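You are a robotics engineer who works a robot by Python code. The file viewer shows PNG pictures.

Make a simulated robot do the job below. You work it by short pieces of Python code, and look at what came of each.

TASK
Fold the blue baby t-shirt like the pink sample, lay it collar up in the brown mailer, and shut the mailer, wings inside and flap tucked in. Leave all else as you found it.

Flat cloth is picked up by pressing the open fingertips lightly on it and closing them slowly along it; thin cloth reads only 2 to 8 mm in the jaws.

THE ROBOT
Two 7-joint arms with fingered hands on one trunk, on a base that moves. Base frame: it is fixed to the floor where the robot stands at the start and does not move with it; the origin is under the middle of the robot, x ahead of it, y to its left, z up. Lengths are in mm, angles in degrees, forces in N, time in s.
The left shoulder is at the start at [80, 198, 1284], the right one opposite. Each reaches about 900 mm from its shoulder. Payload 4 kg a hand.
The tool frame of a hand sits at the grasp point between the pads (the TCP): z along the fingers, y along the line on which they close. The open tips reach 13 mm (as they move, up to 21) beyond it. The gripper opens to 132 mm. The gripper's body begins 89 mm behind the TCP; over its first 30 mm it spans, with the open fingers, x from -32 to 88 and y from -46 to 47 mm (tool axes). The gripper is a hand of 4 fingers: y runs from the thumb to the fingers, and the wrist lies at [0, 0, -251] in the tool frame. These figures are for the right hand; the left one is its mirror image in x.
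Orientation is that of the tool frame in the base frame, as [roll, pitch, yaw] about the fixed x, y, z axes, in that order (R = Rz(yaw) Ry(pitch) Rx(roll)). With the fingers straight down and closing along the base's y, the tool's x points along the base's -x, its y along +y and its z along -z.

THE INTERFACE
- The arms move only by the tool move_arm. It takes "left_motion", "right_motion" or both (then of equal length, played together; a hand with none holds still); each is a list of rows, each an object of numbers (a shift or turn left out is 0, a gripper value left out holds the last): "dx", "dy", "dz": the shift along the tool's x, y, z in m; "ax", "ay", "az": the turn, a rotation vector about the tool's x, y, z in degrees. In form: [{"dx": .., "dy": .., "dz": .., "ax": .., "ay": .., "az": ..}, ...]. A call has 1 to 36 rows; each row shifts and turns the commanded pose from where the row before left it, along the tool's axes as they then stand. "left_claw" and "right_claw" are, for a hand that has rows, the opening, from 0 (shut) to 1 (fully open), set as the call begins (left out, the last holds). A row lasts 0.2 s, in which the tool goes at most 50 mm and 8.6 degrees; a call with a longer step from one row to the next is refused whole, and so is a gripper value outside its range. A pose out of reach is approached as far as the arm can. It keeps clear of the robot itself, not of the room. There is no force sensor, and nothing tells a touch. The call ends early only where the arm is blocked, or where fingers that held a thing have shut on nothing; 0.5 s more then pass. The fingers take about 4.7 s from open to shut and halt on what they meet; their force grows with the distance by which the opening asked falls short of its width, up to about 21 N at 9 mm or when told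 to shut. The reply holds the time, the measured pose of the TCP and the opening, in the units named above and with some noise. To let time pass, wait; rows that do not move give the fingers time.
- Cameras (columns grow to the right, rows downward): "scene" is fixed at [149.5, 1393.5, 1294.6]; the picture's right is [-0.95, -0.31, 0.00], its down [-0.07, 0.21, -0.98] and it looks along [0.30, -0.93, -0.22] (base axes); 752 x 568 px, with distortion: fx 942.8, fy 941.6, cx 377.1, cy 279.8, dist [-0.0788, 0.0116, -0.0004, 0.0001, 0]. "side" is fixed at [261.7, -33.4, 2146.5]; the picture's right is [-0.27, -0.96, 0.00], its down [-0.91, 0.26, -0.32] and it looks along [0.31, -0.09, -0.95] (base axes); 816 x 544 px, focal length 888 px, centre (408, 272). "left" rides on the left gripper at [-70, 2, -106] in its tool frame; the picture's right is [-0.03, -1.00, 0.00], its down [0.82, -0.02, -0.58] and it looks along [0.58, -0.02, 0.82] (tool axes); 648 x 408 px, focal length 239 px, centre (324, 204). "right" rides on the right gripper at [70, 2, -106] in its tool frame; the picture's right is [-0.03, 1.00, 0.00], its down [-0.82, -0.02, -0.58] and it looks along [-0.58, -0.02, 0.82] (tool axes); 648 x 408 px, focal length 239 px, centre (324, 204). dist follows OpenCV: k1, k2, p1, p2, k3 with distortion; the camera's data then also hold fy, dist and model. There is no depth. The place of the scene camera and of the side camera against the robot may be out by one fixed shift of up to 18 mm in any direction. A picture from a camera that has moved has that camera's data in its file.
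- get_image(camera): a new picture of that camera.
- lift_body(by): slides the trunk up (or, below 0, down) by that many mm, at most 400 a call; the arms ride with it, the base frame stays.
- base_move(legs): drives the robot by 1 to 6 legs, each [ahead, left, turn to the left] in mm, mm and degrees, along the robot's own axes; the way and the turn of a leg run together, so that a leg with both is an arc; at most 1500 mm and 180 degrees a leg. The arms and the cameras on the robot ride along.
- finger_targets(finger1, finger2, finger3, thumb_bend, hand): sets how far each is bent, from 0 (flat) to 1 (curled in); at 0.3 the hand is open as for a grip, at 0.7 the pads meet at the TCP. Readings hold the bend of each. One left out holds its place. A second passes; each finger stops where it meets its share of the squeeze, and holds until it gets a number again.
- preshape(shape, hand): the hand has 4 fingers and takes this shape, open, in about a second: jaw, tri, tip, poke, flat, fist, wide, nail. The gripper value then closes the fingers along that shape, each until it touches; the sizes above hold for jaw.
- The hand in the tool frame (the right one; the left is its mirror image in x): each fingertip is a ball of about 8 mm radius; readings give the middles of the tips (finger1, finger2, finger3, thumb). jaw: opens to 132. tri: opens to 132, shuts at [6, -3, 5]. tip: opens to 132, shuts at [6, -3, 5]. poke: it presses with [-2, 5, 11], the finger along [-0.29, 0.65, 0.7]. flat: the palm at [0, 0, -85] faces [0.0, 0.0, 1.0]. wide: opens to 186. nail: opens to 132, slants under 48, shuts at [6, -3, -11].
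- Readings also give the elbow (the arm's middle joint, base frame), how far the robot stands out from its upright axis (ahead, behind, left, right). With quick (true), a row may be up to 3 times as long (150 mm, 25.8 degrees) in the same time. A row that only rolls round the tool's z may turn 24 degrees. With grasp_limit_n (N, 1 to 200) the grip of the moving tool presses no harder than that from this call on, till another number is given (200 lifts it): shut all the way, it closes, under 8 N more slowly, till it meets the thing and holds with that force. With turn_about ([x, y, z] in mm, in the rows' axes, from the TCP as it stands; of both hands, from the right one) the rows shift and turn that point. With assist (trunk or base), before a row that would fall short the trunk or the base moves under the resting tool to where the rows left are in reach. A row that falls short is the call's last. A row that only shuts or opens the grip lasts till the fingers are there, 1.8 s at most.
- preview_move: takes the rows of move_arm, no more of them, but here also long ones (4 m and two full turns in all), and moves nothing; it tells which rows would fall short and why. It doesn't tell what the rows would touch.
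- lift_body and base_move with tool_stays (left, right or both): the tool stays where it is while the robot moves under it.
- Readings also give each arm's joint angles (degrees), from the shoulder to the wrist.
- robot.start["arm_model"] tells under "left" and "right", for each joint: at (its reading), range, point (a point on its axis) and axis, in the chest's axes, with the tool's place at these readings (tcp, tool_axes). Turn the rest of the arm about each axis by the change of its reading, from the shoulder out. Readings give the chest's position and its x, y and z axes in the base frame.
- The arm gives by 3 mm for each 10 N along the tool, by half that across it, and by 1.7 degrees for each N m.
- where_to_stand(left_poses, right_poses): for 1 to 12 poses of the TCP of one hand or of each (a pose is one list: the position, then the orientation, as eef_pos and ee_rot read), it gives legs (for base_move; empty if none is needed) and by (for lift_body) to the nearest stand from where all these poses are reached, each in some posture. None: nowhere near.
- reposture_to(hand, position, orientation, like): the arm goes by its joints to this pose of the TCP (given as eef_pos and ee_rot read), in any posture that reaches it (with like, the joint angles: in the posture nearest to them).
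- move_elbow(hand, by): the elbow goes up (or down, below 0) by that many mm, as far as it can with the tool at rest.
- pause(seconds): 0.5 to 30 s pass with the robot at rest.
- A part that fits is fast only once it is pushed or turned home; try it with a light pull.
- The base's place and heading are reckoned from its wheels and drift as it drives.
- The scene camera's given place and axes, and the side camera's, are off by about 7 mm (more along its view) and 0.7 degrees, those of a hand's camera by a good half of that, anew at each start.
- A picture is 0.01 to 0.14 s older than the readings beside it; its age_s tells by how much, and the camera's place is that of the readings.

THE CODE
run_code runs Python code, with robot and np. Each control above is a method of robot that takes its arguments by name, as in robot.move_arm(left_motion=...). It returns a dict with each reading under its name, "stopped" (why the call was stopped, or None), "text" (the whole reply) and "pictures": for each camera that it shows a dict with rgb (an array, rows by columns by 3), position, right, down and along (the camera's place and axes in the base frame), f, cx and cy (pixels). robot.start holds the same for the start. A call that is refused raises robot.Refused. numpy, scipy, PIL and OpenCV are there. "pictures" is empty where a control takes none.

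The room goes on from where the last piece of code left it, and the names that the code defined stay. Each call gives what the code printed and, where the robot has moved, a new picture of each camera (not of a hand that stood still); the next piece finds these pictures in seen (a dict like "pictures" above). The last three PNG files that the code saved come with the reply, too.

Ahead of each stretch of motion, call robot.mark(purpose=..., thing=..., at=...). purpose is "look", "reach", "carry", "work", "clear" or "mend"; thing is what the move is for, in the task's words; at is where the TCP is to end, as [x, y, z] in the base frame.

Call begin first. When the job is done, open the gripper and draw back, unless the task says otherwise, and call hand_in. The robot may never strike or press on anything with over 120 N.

Request:
begin()

```text
The code runs in /workdir/runs/start0.
clock: 0.0
left_eef_pos: [340.3, 188.4, 928.9]
left_ee_rot: [179.9, 0.1, 179.9]
left_finger_gap: 132.0
left_shape: jaw
left_bend: [0.3, 0.3, 0.3, 0.3]
left_fingertips: [[-17.9, 73.2, 4.9], [17.4, 73.4, 5.0], [17.3, -73.7, 5.2], [-18.2, -73.9, 4.8]]
left_joint angles: [-2.1, -62.1, 93.2, 84.9, 66.9, -156.0, 159.0]
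left_elbow: [49.0, 199.0, 1080.0]
right_eef_pos: [376.8, -92.8, 944.2]
right_ee_rot: [-180.0, 0.0, -179.9]
right_finger_gap: 132.0
right_shape: jaw
right_bend: [0.3, 0.3, 0.3, 0.3]
right_fingertips: [[17.6, 73.5, 5.7], [-17.4, 73.9, 4.9], [-18.5, -74.0, 5.7], [17.6, -73.6, 5.3]]
right_joint angles: [-19.5, -46.7, 95.2, 69.6, 105.8, 163.8, 35.2]
right_elbow: [106.0, -188.0, 1084.0]
trunk travel left (down, up): [-693.0, 147.0]
robot x, y, heading: [-3.1, -4.2, 0.1]
stands out: [440.0, 280.0, 280.0, 310.0]
chest position: [1.1, 0.2, 1283.4]
chest axes: [[1.0, 0.0, -0.0008], [0.0, 1.0, -0.0002], [0.0008, 0.0002, 1.0]]
at 0 s; pictures: scene, right, left, side
```

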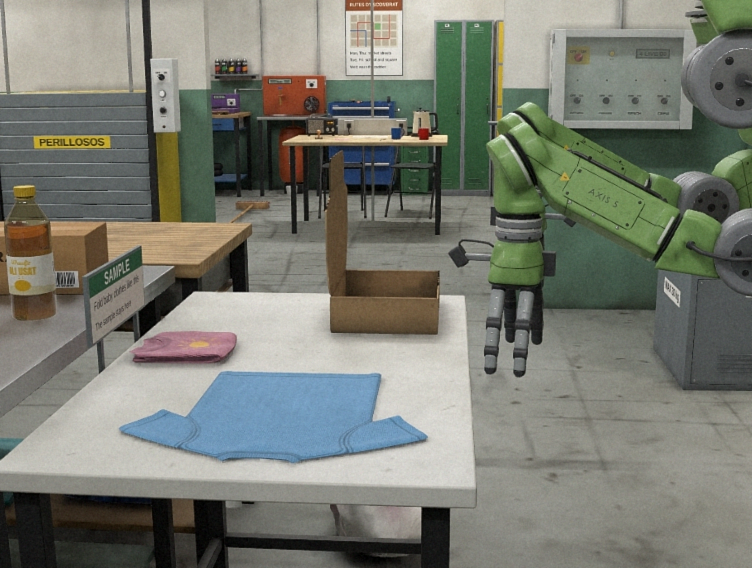

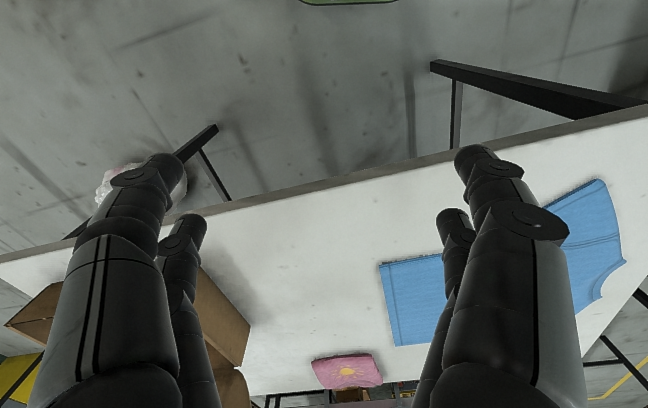

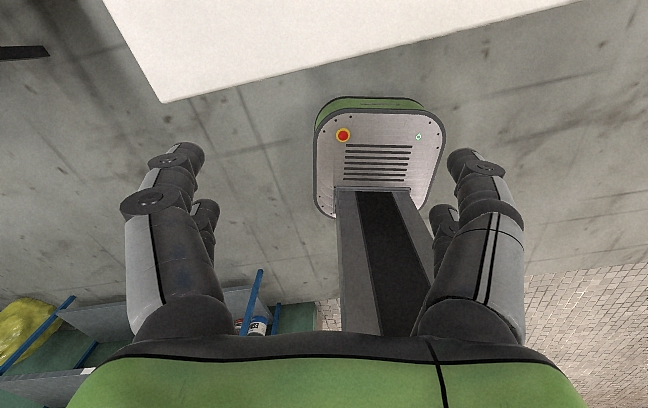

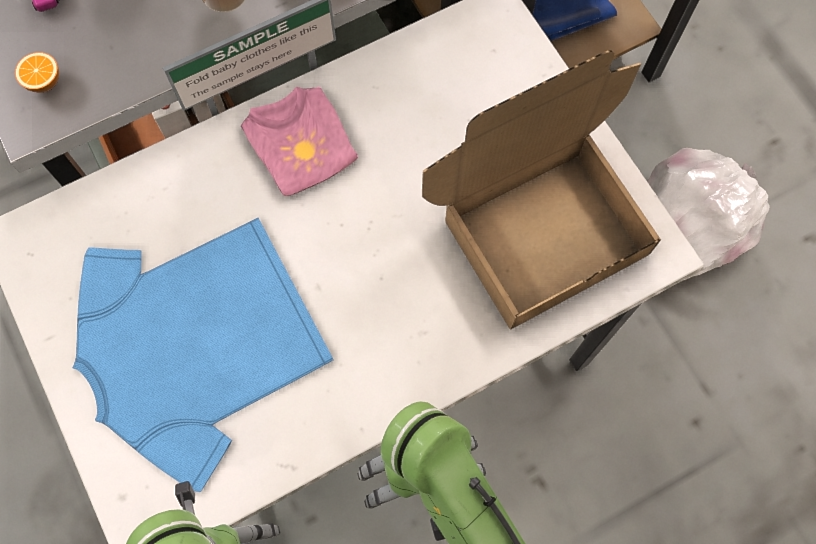

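```python
import numpy as np, cv2, json
from PIL import Image
print(robot.start.keys())
for k,v in robot.start.items():
    if k not in('pictures','text'): print(k,v)
P=robot.start['pictures']
for c,p in P.items():
    print(c,{k:v for k,v in p.items() if k!='rgb'})
    Image.fromarray(p['rgb']).save(f'start_{c}.png')
def crop(p,box,s,name):
    im=Image.fromarray(p['rgb'] if isinstance(p,dict) else p).crop(box)
    im=im.resize((im.width*s,im.height*s),Image.LANCZOS); im.save(name)
crop(P['side'],(400,30,680,340),4,'a.png')
crop(P['side'],(150,0,400,220),5,'b.png')
crop(P['scene'],(300,140,460,345),5,'c.png')
```

```text
dict_keys(['stopped', 'text', 'clock', 'left_eef_pos', 'left_ee_rot', 'left_finger_gap', 'left_shape', 'left_bend', 'left_fingertips', 'left_joint angles', 'left_elbow', 'right_eef_pos', 'right_ee_rot', 'right_finger_gap', 'right_shape', 'right_bend', 'right_fingertips', 'right_joint angles', 'right_elbow', 'trunk travel left (down, up)', 'robot x, y, heading', 'stands out', 'chest position', 'chest axes', 'pictures', 'arm_model'])
stopped None
clock 0.0
left_eef_pos [340.3, 188.4, 928.9]
left_ee_rot [179.9, 0.1, 179.9]
left_finger_gap 132.0
left_shape jaw
left_bend [0.3, 0.3, 0.3, 0.3]
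left_fingertips [[-17.9, 73.2, 4.9], [17.4, 73.4, 5.0], [17.3, -73.7, 5.2], [-18.2, -73.9, 4.8]]
left_joint angles [-2.1, -62.1, 93.2, 84.9, 66.9, -156.0, 159.0]
left_elbow [49.0, 199.0, 1080.0]
right_eef_pos [376.8, -92.8, 944.2]
right_ee_rot [-180.0, 0.0, -179.9]
right_finger_gap 132.0
right_shape jaw
right_bend [0.3, 0.3, 0.3, 0.3]
right_fingertips [[17.6, 73.5, 5.7], [-17.4, 73.9, 4.9], [-18.5, -74.0, 5.7], [17.6, -73.6, 5.3]]
right_joint angles [-19.5, -46.7, 95.2, 69.6, 105.8, 163.8, 35.2]
right_elbow [106.0, -188.0, 1084.0]
trunk travel left (down, up) [-693.0, 147.0]
robot x, y, heading [-3.1, -4.2, 0.1]
stands out [440.0, 280.0, 280.0, 310.0]
chest position [1.1, 0.2, 1283.4]
chest axes [[1.0, 0.0, -0.0008], [0.0, 1.0, -0.0002], [0.0008, 0.0002, 1.0]]
arm_model {'left': {'at': [-2.14, -62.14, 93.18, 84.86, 66.89, -156.04, 159.03], 'range': [[-107.0, 107.0], [-66.0, 124.0], [-26.0, 95.0], [2.0, 147.0], [-164.0, 164.0], [-164.0, 164.0], [-172.0, 172.0]], 'point': [[78.8, 197.3, 100.3], [78.9, 197.3, 0.2], [-69.4, 202.9, -78.4], [48.1, 198.5, -203.6], [151.6, 194.7, -193.3], [338.1, 187.7, -102.5], [338.3, 187.8, -172.5]], 'axis': [[-0.0008, -0.0002, 1.0], [-0.0374, -0.9993, -0.0002], [-0.0374, -0.9993, -0.0002], [-0.0374, -0.9993, -0.0002], [-0.8986, 0.0337, -0.4376], [-0.8104, -0.3099, 0.4972], [-0.0029, -0.0019, 1.0]], 'slides': [False, False, False, False, False, False, False], 'tcp': [338.8, 188.1, -353.8], 'tool_axes': [[-1.0, 0.0012, -0.0029], [0.0012, 1.0, 0.0019], [0.0029, 0.0019, -1.0]]}, 'right': {'at': [-19.5, -46.66, 95.18, 69.57, 105.81, 163.82, 35.23], 'range': [[-107.0, 107.0], [-66.0, 124.0], [-26.0, 95.0], [2.0, 147.0], [-164.0, 164.0], [-164.0, 164.0], [-172.0, 172.0]], 'point': [[78.8, -197.7, 100.2], [78.9, -197.7, 0.2], [-36.1, -238.5, -115.2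], [105.1, -188.5, -199.3], [202.2, -154.1, -185.0], [374.7, -93.0, -87.2], [374.8, -93.0, -157.2]], 'axis': [[0.0008, 0.0002, -1.0], [0.3338, -0.9427, 0.0001], [0.3338, -0.9427, 0.0001], [0.3338, -0.9427, 0.0001], [0.8312, 0.2944, 0.4717], [0.7075, 0.5007, -0.4988], [0.0022, -0.0003, -1.0]], 'slides': [False, False, False, False, False, False, False], 'tcp': [375.2, -93.1, -338.5], 'tool_axes': [[-1.0, -0.0017, -0.0022], [-0.0017, 1.0, -0.0003], [0.0022, -0.0003, -1.0]]}}
scene {'position': array([ 149.5, 1393.5, 1294.6]), 'right': array([-0.951, -0.309,  0.   ]), 'down': array([-0.0677,  0.2082, -0.9757]), 'along': array([ 0.3015, -0.928 , -0.219 ]), 'f': 942.8, 'cx': 377.1, 'cy': 279.8, 'fy': 941.6, 'dist': array([-0.0788,  0.0116, -0.0004,  0.0001,  0.    ]), 'model': 'radial', 'age_s': 0.03}
right {'position': array([ 307.6,  -91.1, 1050.3]), 'right': array([ 0.0239,  0.9997, -0.001 ]), 'down': array([ 0.8165, -0.0189,  0.577 ]), 'along': array([ 0.5768, -0.0145, -0.8167]), 'f': 239.1, 'cx': 324.0, 'cy': 204.0, 'age_s': 0.042}
left {'position': array([ 410. ,  189.5, 1035.8]), 'right': array([ 0.0237, -0.9997, -0.0012]), 'down': array([-0.8161, -0.02  ,  0.5776]), 'along': array([-0.5774, -0.0127, -0.8164]), 'f': 239.1, 'cx': 324.0, 'cy': 204.0, 'age_s': 0.046}
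side {'position': array([ 261.7,  -33.4, 2146.5]), 'right': array([-0.2699, -0.9629,  0.    ]), 'down': array([-0.9117,  0.2555, -0.3219]), 'along': array([ 0.3099, -0.0869, -0.9468]), 'f': 887.7, 'cx': 408.0, 'cy': 272.0, 'age_s': 0.037}
at 0 s; pictures: a.png, b.png, c.png
```

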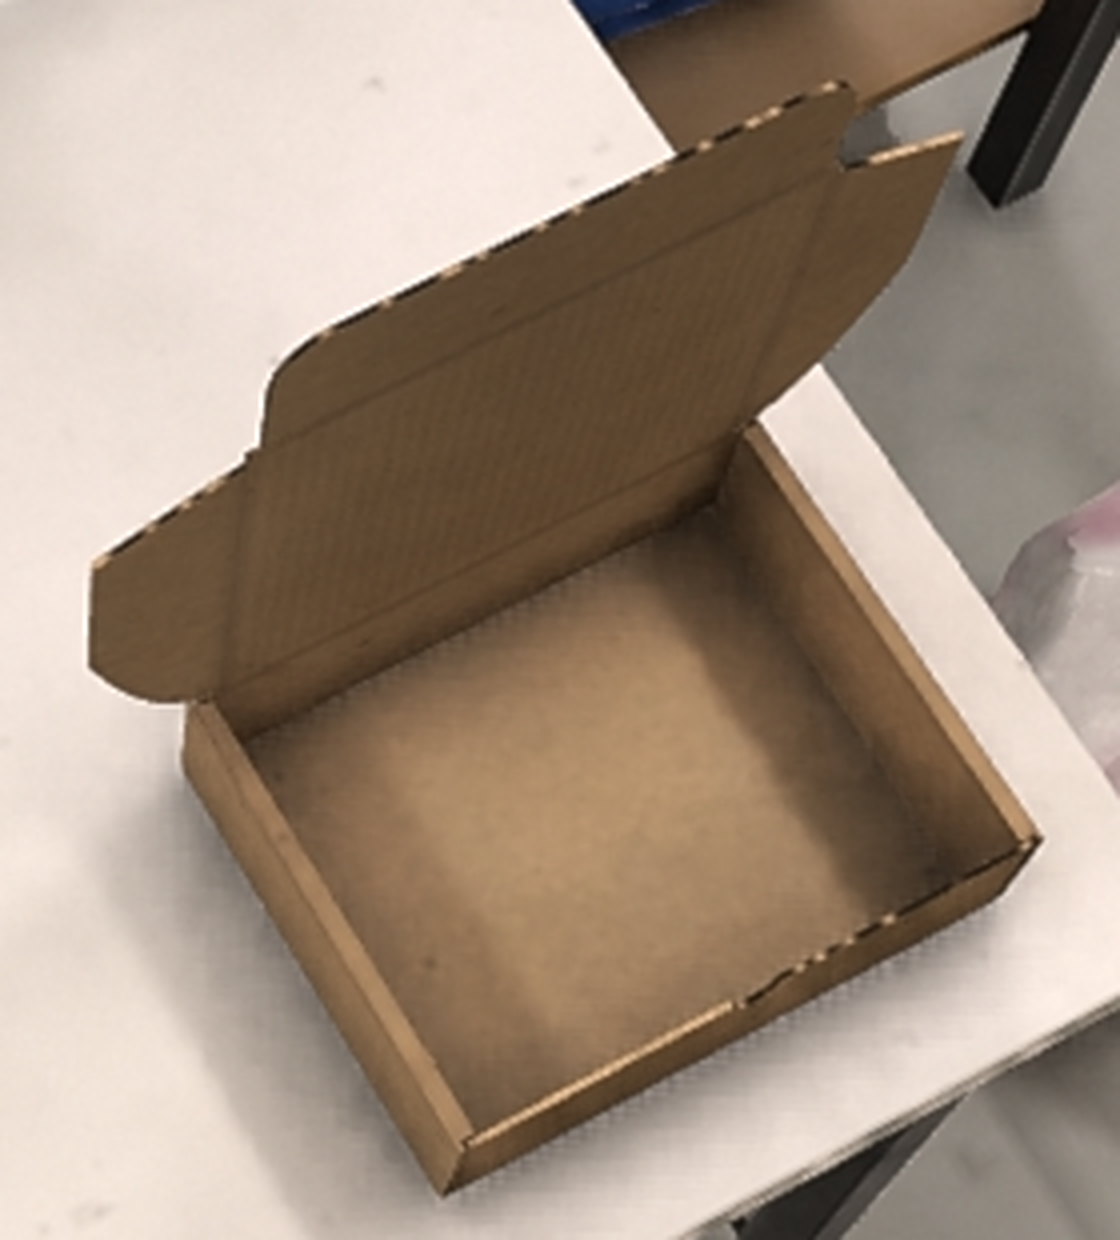

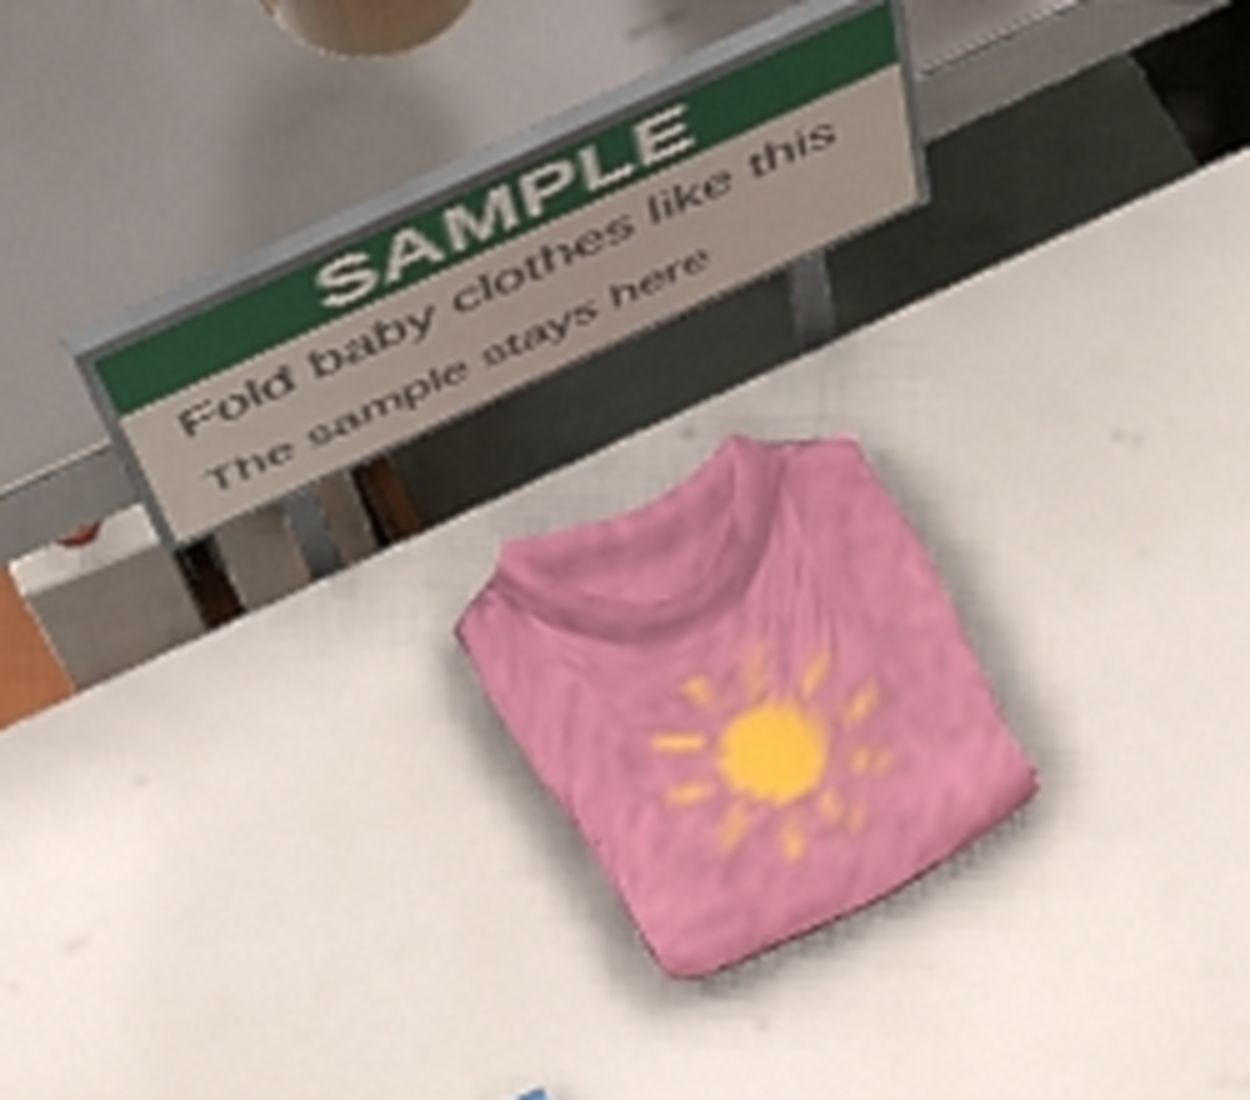

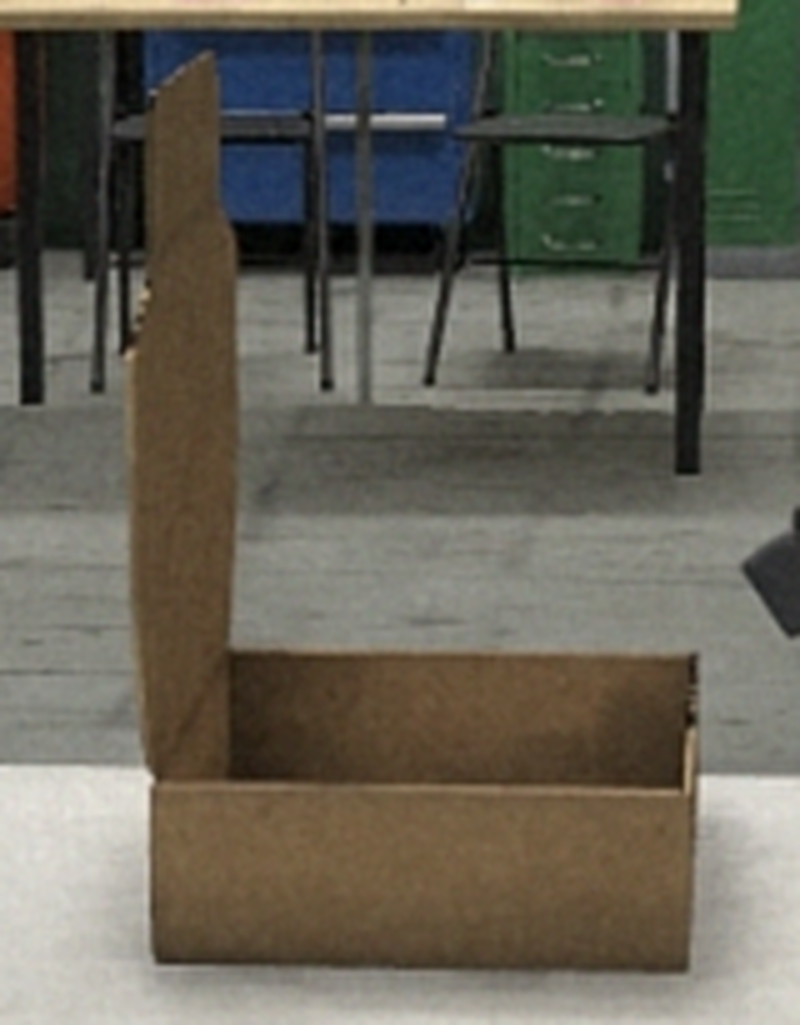

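```python
def getim(c,n=1):
    ims=[]
    for i in range(n):
        r=robot.get_image(camera=c); p=r['pictures'][c]; ims.append(p['rgb'].astype(float))
    p=dict(p); p['rgb']=np.clip(np.mean(ims,0),0,255).astype(np.uint8); return p
S0=getim('side',6); C0=getim('scene',6); R0=getim('right',4); L0=getim('left',4)
crop(S0,(50,200,350,510),4,'a.png')
crop(C0,(100,310,450,480),4,'b.png')
crop(R0,(290,160,648,408),4,'c.png')
```

```text
at 0 s; pictures: a.png, b.png, c.png
```

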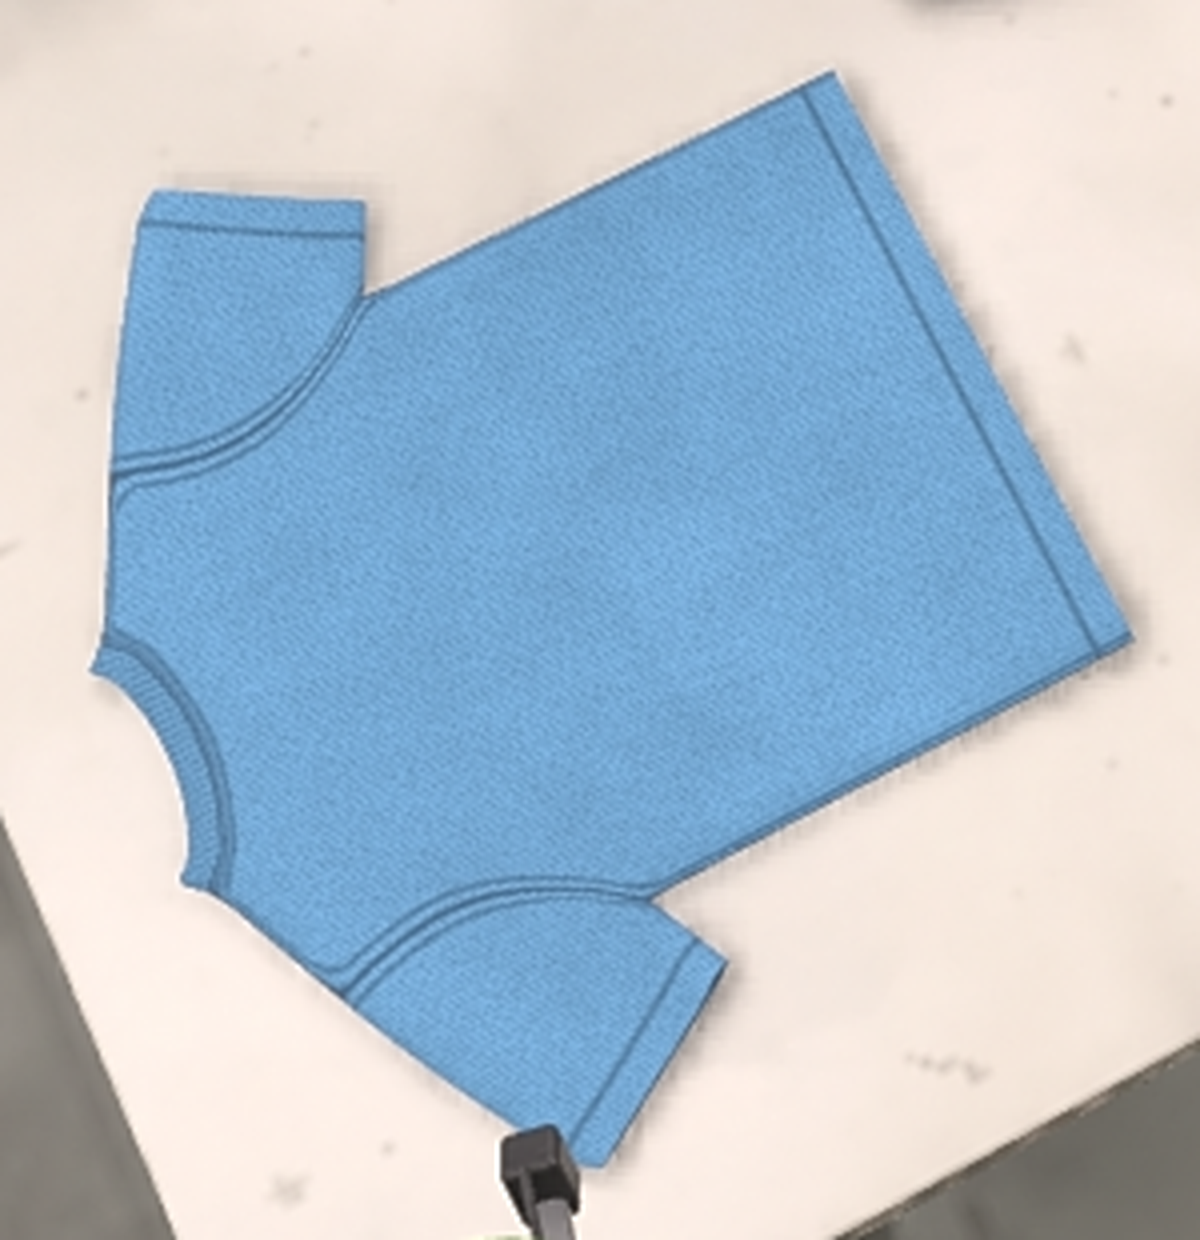

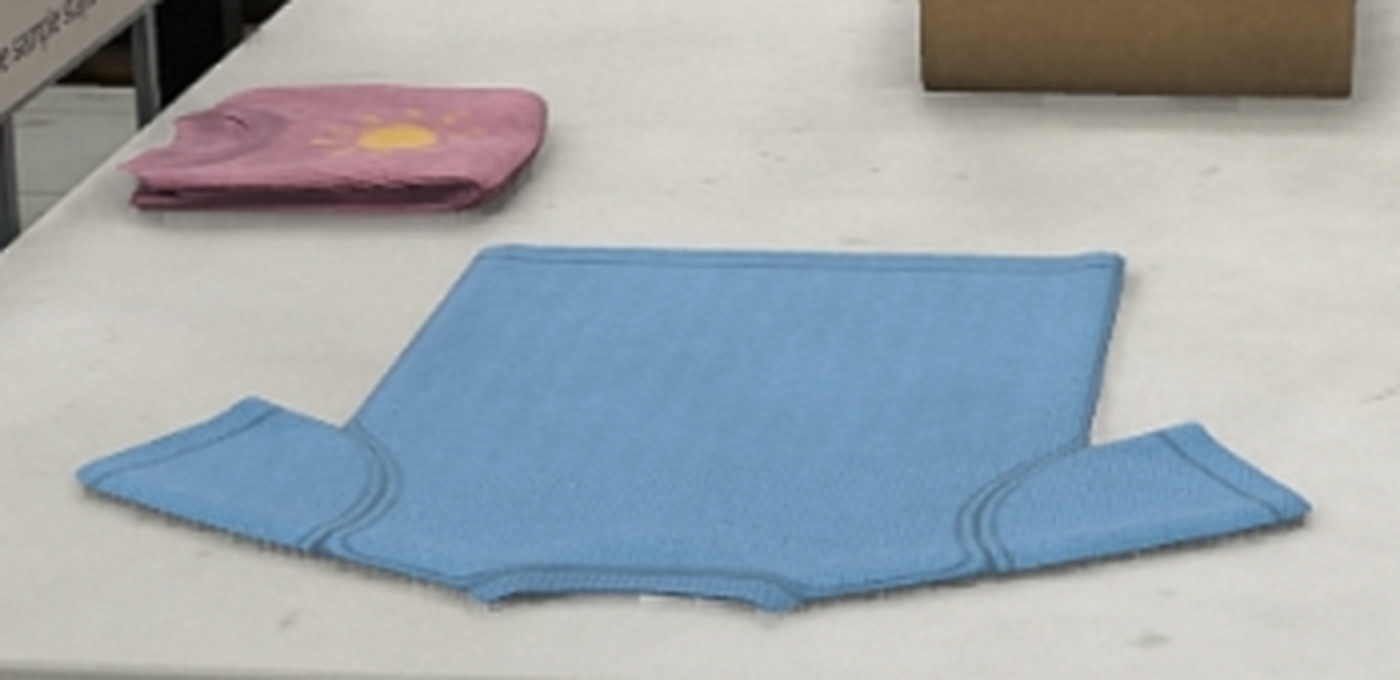

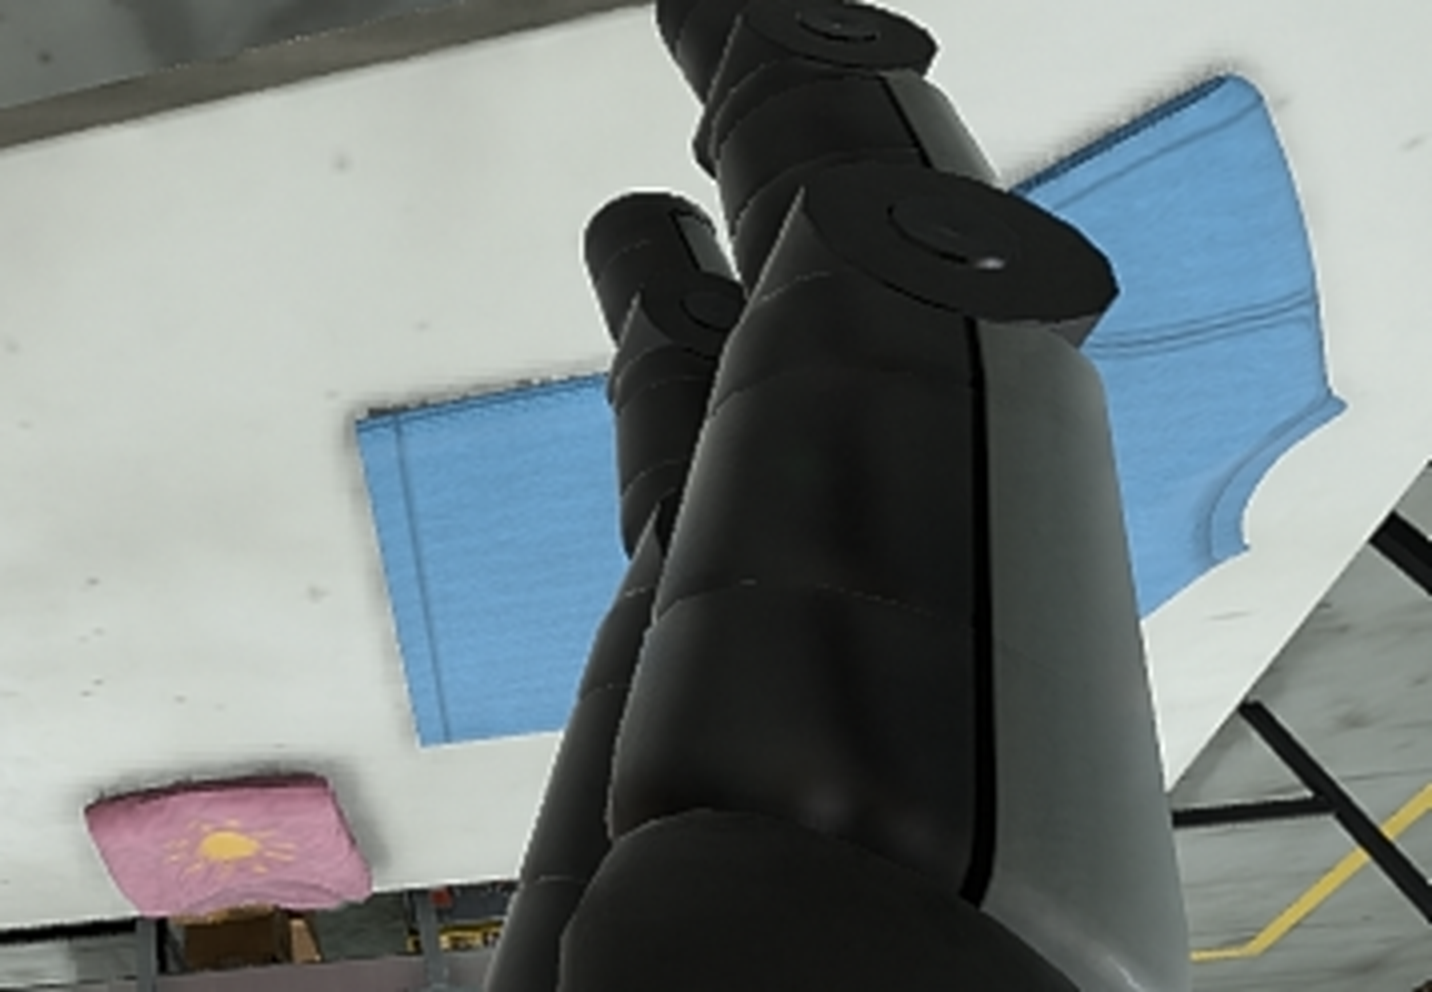

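```python
def ray(p,uv):
    u,v=uv
    fy=p.get('fy',p['f'])
    if 'dist' in p and p['dist'] is not None:
        K=np.array([[p['f'],0,p['cx']],[0,fy,p['cy']],[0,0,1]])
        x,y=cv2.undistortPoints(np.array([[[u,v]]],float),K,np.array(p['dist'],float))[0,0]
    else: x=(u-p['cx'])/p['f']; y=(v-p['cy'])/fy
    d=x*np.array(p['right'])+y*np.array(p['down'])+np.array(p['along'])
    return np.array(p['position'],float),d/np.linalg.norm(d)
def onz(p,uv,z):
    o,d=ray(p,uv); return o+d*(z-o[2])/d[2]
def proj(p,X):
    X=np.atleast_2d(X)-np.array(p['position']); 
    c=np.stack([X@p['right'],X@p['down'],X@p['along']],1)
    x=c[:,0]/c[:,2]; y=c[:,1]/c[:,2]
    if 'dist' in p and p['dist'] is not None:
        k1,k2,p1,p2,k3=p['dist']; r2=x*x+y*y; s=1+k1*r2+k2*r2*r2+k3*r2**3
        x,y=x*s+2*p1*x*y+p2*(r2+2*x*x), y*s+p1*(r2+2*y*y)+2*p2*x*y
    return np.stack([p['cx']+p['f']*x,p['cy']+p.get('fy',p['f'])*y],1)
def tri(*obs):
    A=np.zeros((3,3));b=np.zeros(3);rs=[]
    for p,uv in obs:
        o,d=ray(p,uv);M=np.eye(3)-np.outer(d,d);A+=M;b+=M@o;rs.append((M,o))
    X=np.linalg.solve(A,b); return X,[round(float(np.linalg.norm(M@(X-o))),1) for M,o in rs]
np.set_printoptions(precision=1,suppress=True,linewidth=160)
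sa=lambda x,y:(50+x/4,200+y/4)
sb=lambda x,y:(100+x/4,310+y/4)
sc=lambda x,y:(290+x/4,160+y/4)
pts={'hemfar':(sa(833,70),sb(484,247),sc(421,746)),
'hemnear':(sa(1133,636),sb(1124,257),sc(356,423)),
'pitfar':(sa(365,296),sb(345,428),None),
'pitnear':(sa(655,898),sb(1088,443),None),
'slfar_lo':(sa(365,202),sb(252,397),None),
'slfar_hi':(sa(152,190),sb(78,472),None),
'slnear_lo':(sa(727,962),sb(1195,423),None),
'slnear_hi':(sa(600,1166),sb(1311,510),sc(1240,75)),
'colfar':(sa(91,668),sb(488,603),sc(1249,549)),
'colnear':(sa(183,882),sb(780,611),sc(1346,406))}
for k,(a,b,c) in pts.items():
    print(k,tri((S0,a),(C0,b)), tri((S0,a),(R0,c)) if c else '', tri((C0,b),(R0,c)) if c else '')
ba=lambda x,y:(400+x/4,30+y/4)
bc=lambda x,y:(300+x/5,140+y/5)
bx={'FLtop':(ba(466,1140),bc(692,792)),'FLbot':(ba(447,1193),bc(688,969)),'FRtop':(ba(1040,838),bc(697,654)),'BLtop':(ba(192,703),bc(153,782)),'BLbot':(ba(184,768),bc(155,962)),'BRtop':(ba(752,425),bc(228,652)),
'wingLtop':(ba(95,566),bc(128,352)),'wingRtop':(ba(961,133),bc(234,232)),'flapR':(ba(840,84),bc(212,52))}
for k,(a,b) in bx.items(): print(k,tri((S0,a),(C0,b)))
```

```text
hemfar (array([858.2,  53.4, 802.3]), [0.0, 0.0]) (array([856.7,  50.9, 807.2]), [2.3, 2.3]) (array([860.8,  50. , 803.3]), [2.4, 2.4])
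hemnear (array([596.4,  -6.8, 805.8]), [1.3, 1.3]) (array([596.2, -10.6, 806.1]), [3.7, 3.7]) (array([600. , -13.4, 803.8]), [0.2, 0.2])
pitfar (array([812.8, 254.4, 801. ]), [1.2, 1.2])  
pitnear (array([546.9, 191.5, 803.9]), [0.7, 0.7])  
slfar_lo (array([853. , 247.4, 804.8]), [1.0, 1.0])  
slfar_hi (array([878.7, 328.2, 803.4]), [2.0, 2.0])  
slnear_lo (array([514.6, 169.5, 807.5]), [0.1, 0.1])  
slnear_hi (array([454.8, 230.5, 805.1]), [0.1, 0.1]) (array([454.6, 231.3, 802. ]), [0.6, 0.6]) (array([454.2, 229.5, 804.1]), [1.2, 1.2])
colfar (array([690.2, 382.3, 802.5]), [1.9, 1.9]) (array([691.3, 382.8, 804.1]), [0.4, 0.4]) (array([689.2, 382.1, 803.3]), [1.6, 1.6])
colnear (array([597.8, 361. , 803.9]), [2.5, 2.5]) (array([600.2, 362.2, 803.1]), [0.3, 0.3]) (array([597. , 359.3, 803.7]), [1.5, 1.5])
FLtop (array([ 572.2, -288.1,  869.9]), [1.8, 1.8])
FLbot (array([ 571.6, -288. ,  800.1]), [2.9, 2.9])
FRtop (array([ 631.2, -538.3,  867.7]), [4.7, 4.7])
BLtop (array([ 770.6, -239.5,  869.6]), [2.6, 2.6])
BLbot (array([ 771.4, -239.9,  798.4]), [2.0, 2.0])
BRtop (array([ 829.7, -491.5,  864.7]), [4.2, 4.2])
wingLtop (array([ 760.6, -194. , 1041.7]), [3.2, 3.2])
wingRtop (array([ 842.2, -538.7, 1041.7]), [4.7, 4.7])
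flapR (array([ 826.2, -467.9, 1126.3]), [4.4, 4.4])
at 0 s; pictures: none, as the robot has not moved
```

```python
TH=np.radians(13.3); U=np.array([np.cos(TH),np.sin(TH),0]); V=np.array([-np.sin(TH),np.cos(TH),0]); Z=np.array([0,0,1.])
def W(u,v,z): return u*U+v*V+z*Z
def T(X): X=np.array(X,float); return np.array([X@U,X@V,X[2]])
def top(p,z,ur,vr,s,name,grid=50):
    us=np.arange(ur[1],ur[0],-1/s); vs=np.arange(vr[1],vr[0],-1/s)
    vv,uu=np.meshgrid(vs,us)
    X=uu.reshape(-1,1)*U+vv.reshape(-1,1)*V+z*Z
    q=proj(p,X).reshape(len(us),len(vs),2).astype(np.float32)
    im=cv2.remap(p['rgb'],q[...,0],q[...,1],cv2.INTER_CUBIC)
    if grid:
        ov=im.copy()
        for u in range(int(np.ceil(ur[0]/grid))*grid,int(ur[1])+1,grid):
            y=int((ur[1]-u)*s); cv2.line(ov,(0,y),(im.shape[1],y),(255,0,0),1); cv2.putText(im,str(u),(2,y-2),0,0.45,(200,0,0),1); cv2.putText(ov,str(u),(2,y-2),0,0.45,(200,0,0),1)
        for v in range(int(np.ceil(vr[0]/grid))*grid,int(vr[1])+1,grid):
            x=int((vr[1]-v)*s); cv2.line(ov,(x,0),(x,im.shape[0]),(255,0,0),1); cv2.putText(im,str(v),(x+2,12),0,0.45,(200,0,0),1); cv2.putText(ov,str(v),(x+2,12),0,0.45,(200,0,0),1)
        im=cv2.addWeighted(im,0.7,ov,0.3,0)
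    Image.fromarray(im).save(name); return im
top(S0,803,(380,1130),(-780,360),1.2,'a.png')
top(S0,822,(860,1120),(-400,-120),4,'b.png',20)
crop(C0,(120,320,250,375),10,'c.png')
for k,(a,b,c) in pts.items(): print(k,T(tri((S0,a),(C0,b))[0]))
for k,(a,b) in bx.items(): print(k,T(tri((S0,a),(C0,b))[0]))
```

```text
hemfar [ 847.5 -145.5  802.3]
hemnear [ 578.8 -143.8  805.8]
pitfar [849.5  60.6 801. ]
pitnear [576.3  60.5 803.9]
slfar_lo [887.   44.6 804.8]
slfar_hi [930.6 117.2 803.4]
slnear_lo [539.8  46.6 807.5]
slnear_hi [495.7 119.7 805.1]
colfar [759.6 213.3 802.5]
colnear [664.8 213.8 803.9]
FLtop [ 490.6 -412.   869.9]
FLbot [ 490.  -411.8  800.1]
FRtop [ 490.4 -669.1  867.7]
BLtop [ 694.8 -410.3  869.6]
BLbot [ 695.5 -410.9  798.4]
BRtop [ 694.3 -669.2  864.7]
wingLtop [ 695.6 -363.7 1041.7]
wingRtop [ 695.6 -718.  1041.7]
flapR [ 696.4 -645.4 1126.3]
at 0 s; pictures: a.png, b.png, c.png
```

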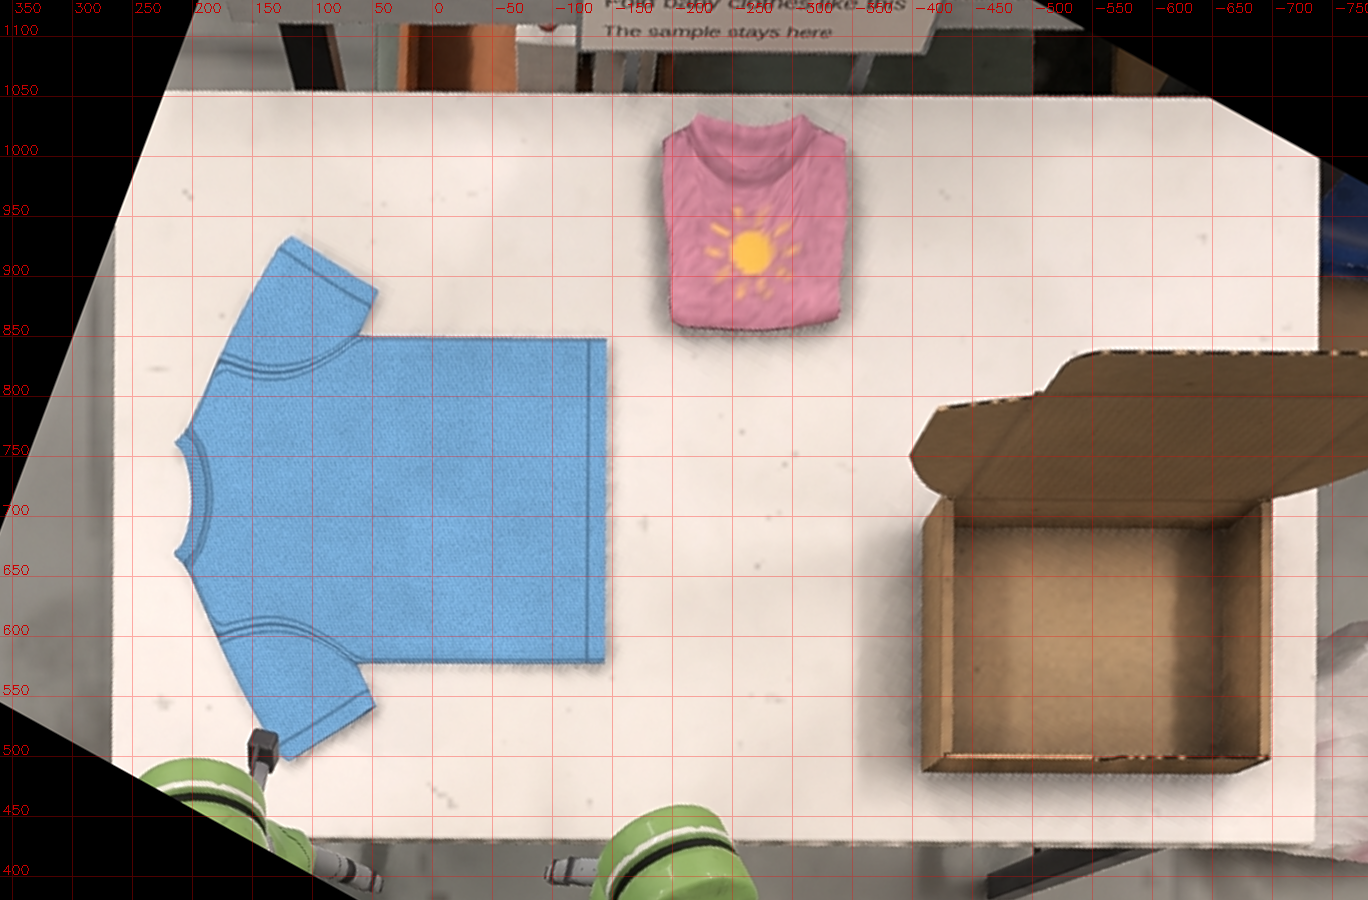

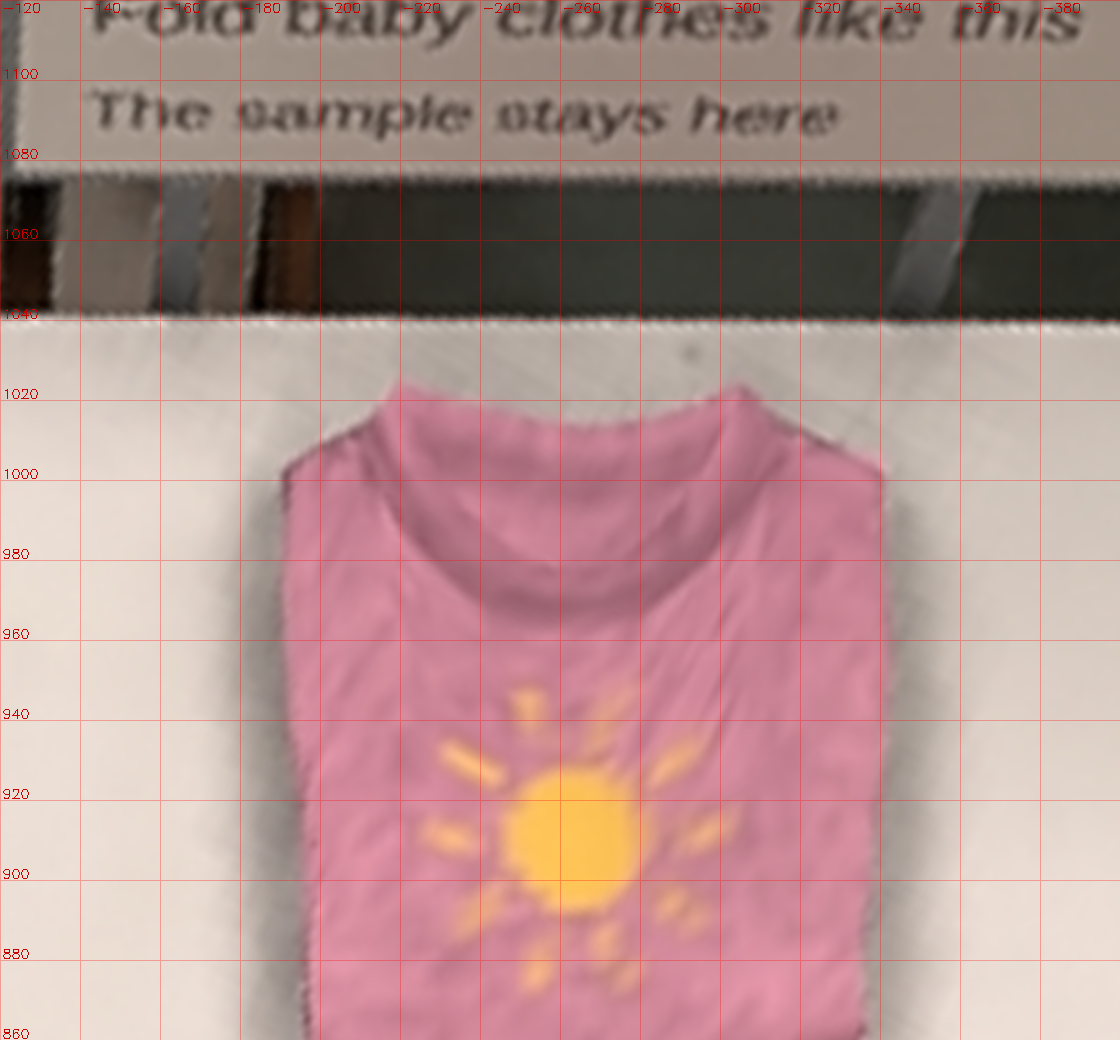

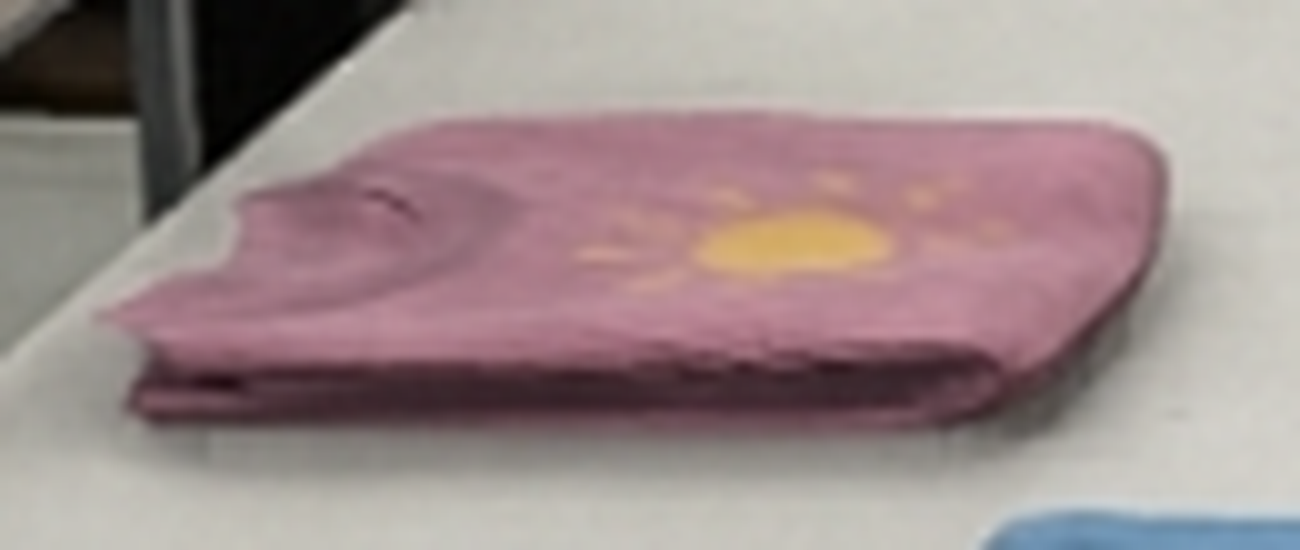

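```python
from scipy.spatial.transform import Rotation as Rot, Slerp
from scipy.optimize import least_squares
AM=robot.start['arm_model']
def fk(h,q,allp=False):
    m=AM[h]; R=np.eye(3); t=np.zeros(3); P=[]
    for i in range(7):
        a=np.array(m['axis'][i]); a=a/np.linalg.norm(a); p=np.array(m['point'][i])
        P.append(R@p+t)
        Ri=Rot.from_rotvec(a*np.radians(q[i]-m['at'][i])).as_matrix()
        t=R@(p-Ri@p)+t; R=R@Ri
    tcp=R@np.array(m['tcp'])+t; Rt=R@np.array(m['tool_axes']).T
    return (tcp,Rt,np.array(P)) if allp else (tcp,Rt)
def ik(h,p,R,q0,w=0.02):
    rg=np.array(AM[h]['range']); q0=np.clip(q0,rg[:,0]+1.01,rg[:,1]-1.01)
    def f(q):
        t,Rt=fk(h,q); return np.r_[t-p,np.degrees(Rot.from_matrix(Rt@R.T).as_rotvec())*4,w*(q-q0)]
    s=least_squares(f,q0,bounds=(rg[:,0]+1,rg[:,1]-1),xtol=1e-4,ftol=1e-4); return s.x,np.linalg.norm(s.fun[:6])
def Rdown(yaw): # tool down, yaw=0: x=-X,y=+Y
    return Rot.from_euler('z',yaw,degrees=True).as_matrix()@np.diag([-1.,1,-1])
for uv in [(335,190),(412,190),(365,98),(316,130),(446,140),(343,135)]:
    print(uv,[onz(L0,uv,z) for z in (200,300,400)])
# legs of table
print('leg',tri((C0,(435,510)),(R0,(640,108))))
for z in (0,):
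    print('FR leg foot',T(onz(S0,(576,368),0)),T(onz(R0,(212,127),0)),'FL leg foot',T(onz(R0,(433,64),0)))
for h in ('left','right'):
    q0=np.array(AM[h]['at'])
    sy=1 if h=='left' else -1
    for yaw in (90,-90):
        out=[]; q=q0.copy()
        for y_ in np.linspace(0,yaw,5): q,e=ik(h,np.array([340,110*sy,-400]),Rdown(y_),q)
        print(h,yaw,q,round(e,1))
```

```text
(335, 190) [array([-109.5,  133. ,  200. ]), array([-47.4, 139.7, 300. ]), array([ 14.8, 146.5, 400. ])]
(412, 190) [array([-101.8, -183.3,  200. ]), array([ -40.6, -138.7,  300. ]), array([ 20.7, -94.1, 400. ])]
(365, 98) [array([245.2,  52.9, 200. ]), array([264.9,  69.3, 300. ]), array([284.6,  85.6, 400. ])]
(316, 130) [array([136.5, 212.1, 200. ]), array([169.2, 209.4, 300. ]), array([202. , 206.7, 400. ])]
(446, 140) [array([ 111.6, -255.6,  200. ]), array([ 147.3, -202.4,  300. ]), array([ 183. , -149.1,  400. ])]
(343, 135) [array([121. , 116.1, 200. ]), array([155.5, 124.9, 300. ]), array([190.1, 133.6, 400. ])]
leg (array([407.9, 310.8, 735.4]), [15.6, 15.6])
FR leg foot [ 466.5 -687.2    0. ] [ 472.2 -718.6    0. ] FL leg foot [470.  217.9   0. ]
left 90 [  15.4  -65.    94.    59.4   54.7 -101.1  171. ] 171.3
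left -90 [ -18.5  -43.2   68.1   92.9   73.4 -163.    91.9] 0.0
right 90 [-18.6 -60.   91.8  75.9 127.6 137.8 -33.8] 0.0
right -90 [-18.6 -43.2  68.2  92.8 106.6 163.  125.2] 0.0
at 0 s; pictures: none, as the robot has not moved
```

```python
def RT(yaw,tu=0,tv=0):
    # table-frame tool orientation; tu: wrist leans toward +u (deg), tv: wrist leans toward +v
    return Rot.from_rotvec(np.radians([-tv,tu,0])).as_matrix()@Rdown(yaw)
def reach(h,pT,R,bu,bv,cz,hd=0,seeds=None):
    Rb=Rot.from_euler('z',hd,degrees=True).as_matrix()
    p=Rb.T@(np.array(pT)-[bu,bv,cz]); Rr=Rb.T@R
    best=None
    for q0 in (seeds or [np.array(AM[h]['at'])]):
        q,e=ik(h,p,Rr,np.array(q0,float))
        if best is None or e<best[1]-0.5: best=(q,e)
    return best
sl=[[-18,-43,68,93,73,-150,92]]; sr=[[-18,-60,85,76,127,137,-34]]
for bu in (200,240,280):
  for cz in (1283,1220):
    print('---',bu,cz)
    for nm,h,p,R in [('Lnear','left',(530,90,812),RT(-90)),('Lnear_up','left',(600,90,900),RT(-90)),('Lnear_end','left',(760,90,820),RT(-90,25)),('Lfar','left',(900,90,812),RT(-90)),('Lfar_end','left',(660,90,825),RT(-90,-25)),
      ('Rnear','right',(590,-125,812),RT(90)),('Rnear_end','right',(700,-125,820),RT(90,25)),('Rfar','right',(838,-125,812),RT(90))]:
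        q,e=reach(h,p,R,bu,-100,cz,0,sl if h=='left' else sr); print(nm,q,round(e,1))
```

```text
--- 200 1283
Lnear [  -1.7  -39.6   47.5  102.1   55.7 -142.3   57.4] 0.0
Lnear_up [  -1.3  -36.4   75.6   78.6   73.4 -163.    74.7] 0.1
Lnear_end [  -0.7   49.1    6.5   29.7   56.5 -142.9   56.9] 0.1
Lfar [ -0.7  69.9 -11.6  18.9  26.7 -90.3  27.4] 8.3
Lfar_end [  -1.5  -32.9   43.6   99.    31.1 -102.2   33.3] 0.0
Rnear [-29.  -30.8  71.   62.  134.3 128.1 -16.7] 0.0
Rnear_end [-18.1  30.3  33.5  23.8 130.4 144.9 -38.2] 0.0
Rfar [-17.2  44.3  17.   25.9 146.6 105.6 -16.2] 0.1
--- 200 1220
Lnear [  -1.7  -45.9   63.3  100.2   72.5 -162.1   74.2] 0.0
Lnear_up [  -1.3  -45.6   94.    72.1   73.4 -163.    74.7] 14.1
Lnear_end [  -0.7   41.3   28.1   23.5   73.7 -163.    74.2] 0.0
Lfar [  -0.7   63.     0.5   26.2   35.  -109.    35.7] 0.2
Lfar_end [  -1.5  -31.1   47.5  104.8   39.4 -118.6   41.4] 0.0
Rnear [-29.  -34.   82.5  60.7 125.6 140.6 -25.4] 0.0
Rnear_end [-18.1  27.1  50.3  15.3 119.9 157.8 -48.3] 0.0
Rfar [-17.2  40.2  27.9  28.6 139.4 119.4 -23.4] 0.1
--- 240 1283
Lnear [  -2.   -46.7   45.6  109.8   53.7 -139.7   55.7] 0.0
Lnear_up [  -1.5  -46.4   76.7   87.5   73.4 -163.    74.9] 0.1
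Lnear_end [  -0.8   29.4   25.5   37.5   72.7 -161.9   73.2] 0.0
Lfar [  -0.7   44.1   11.2   35.1   35.6 -110.1   36.3] 0.1
Lfar_end [  -1.8  -40.1   42.3  106.6   30.5 -101.    33. ] 0.0
Rnear [-32.5 -39.7  73.2  68.8 134.2 128.1 -13.3] 0.0
Rnear_end [-19.5  15.3  49.2  25.9 126.3 150.9 -41.2] 0.0
Rfar [-18.4  27.   33.6  32.5 142.4 114.  -19.2] 0.0
--- 240 1220
Lnear [  -2.   -52.5   59.6  110.1   71.3 -160.7   73.3] 0.0
Lnear_up [  -1.5  -57.6   94.    84.4   73.4 -163.    74.9] 15.1
Lnear_end [  -0.8   24.2   54.1   14.5   73.7 -163.    74.2] 0.1
Lfar [  -0.7   41.4   18.7   40.7   44.3 -125.7   45. ] 0.0
Lfar_end [  -1.8  -38.3   46.2  113.    39.1 -118.1   41.4] 0.0
Rnear [-32.5 -43.8  84.9  68.2 125.4 140.9 -22.1] 0.0
Rnear_end [-19.5  13.2  67.   13.5 118.1 160.5 -49. ] 0.0
Rfar [-18.4  25.3  42.1  34.1 135.  126.9 -26.7] 0.0
--- 280 1283
Lnear [  -2.5  -53.8   42.8  117.2   50.5 -135.2   53. ] 0.0
Lnear_up [  -1.8  -54.7   74.7   97.7   73.3 -163.    75.1] 0.1
Lnear_end [  -0.8   12.6   48.1   32.2   73.8 -163.    74.3] 0.1
Lfar [  -0.8   28.5   22.8   46.2   41.3 -120.6   42. ] 0.0
Lfar_end [ -2.2 -47.5  40.9 113.5  29.1 -98.4  32.2] 0.0
Rnear [-36.8 -47.5  73.6  75.9 134.4 127.8  -8.8] 0.0
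Rnear_end [-21.1   2.2  61.7  27.9 124.5 153.9 -41.7] 0.0
Rfar [-19.8  13.7  44.9  38.1 139.5 119.3 -20.7] 0.0
--- 280 1220
Lnear [  -2.5  -57.6   53.4  120.6   68.7 -157.9   71.1] 0.0
Lnear_up [  -1.8  -65.    93.1   92.    73.4 -163.    75.1] 17.4
Lnear_end [  -0.8   10.1   72.3   10.4   73.8 -163.    74.3] 0.0
Lfar [  -0.8   27.8   28.8   50.1   51.1 -136.    51.9] 0.0
Lfar_end [  -2.2  -45.3   43.7  121.2   37.9 -116.3   40.7] 0.0
Rnear [-36.8 -52.2  85.   76.6 125.3 141.1 -18. ] 0.0
Rnear_end [-21.1   0.2  79.8  14.6 116.6 163.  -49.4] 0.0
Rfar [-19.8  12.6  53.6  38.3 131.7 132.  -28.5] 0.0
at 0 s; pictures: none, as the robot has not moved
```

```python
RB=Rot.from_euler('z',TH).as_matrix()   # table frame -> base frame
def rd(n=5):
    rs=[robot.get_image(camera='side') for i in range(n)]
    o={}
    for h in ('left','right'):
        o[h]=(np.mean([r[h+'_eef_pos'] for r in rs],0),Rot.from_euler('xyz',[r[h+'_ee_rot'] for r in rs],degrees=True).mean().as_matrix())
        o[h+'_tips']=np.mean([r[h+'_fingertips'] for r in rs],0); o[h+'_q']=np.mean([r[h+'_joint angles'] for r in rs],0)
        o[h+'_gap']=np.mean([r[h+'_finger_gap'] for r in rs]); o[h+'_bend']=np.mean([r[h+'_bend'] for r in rs],0)
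    o['base']=np.mean([r['robot x, y, heading'] for r in rs],0); o['chest']=np.mean([r['chest position'] for r in rs],0); o['cax']=np.mean([r['chest axes'] for r in rs],0)
    return o
o=rd(); print(o['base'],o['chest'],o['left'][0],o['right'][0])
def leg(cur,tgt):
    d=np.array(tgt[:2])-cur[:2]; th=np.radians(tgt[2]-cur[2]); a=np.radians(cur[2])+th/2
    l=np.array([[np.cos(a),np.sin(a)],[-np.sin(a),np.cos(a)]])@d/np.sinc(th/2/np.pi)
    return [float(l[0]),float(l[1]),float(np.degrees(th))]
tg=W(260,-100,0); lg=leg(np.array([0,0,0.]),[tg[0],tg[1],13.3]); print(tg,lg)
robot.mark(purpose='reach',thing='blue baby t-shirt',at=[float(x) for x in W(600,88,929)])
r=robot.base_move(legs=[lg]); print(r['text'])
```

```text
Traceback (most recent call last):
  File "code7", line 12, in <module>
    o=rd(); print(o['base'],o['chest'],o['left'][0],o['right'][0])
  File "code7", line 7, in rd
    o[h]=(np.mean([r[h+'_eef_pos'] for r in rs],0),Rot.from_euler('xyz',[r[h+'_ee_rot'] for r in rs],degrees=True).mean().as_matrix())
                   ~^^^^^^^^^^^^^^
KeyError: 'left_eef_pos'
at 0 s; pictures: none, as the robot has not moved
```

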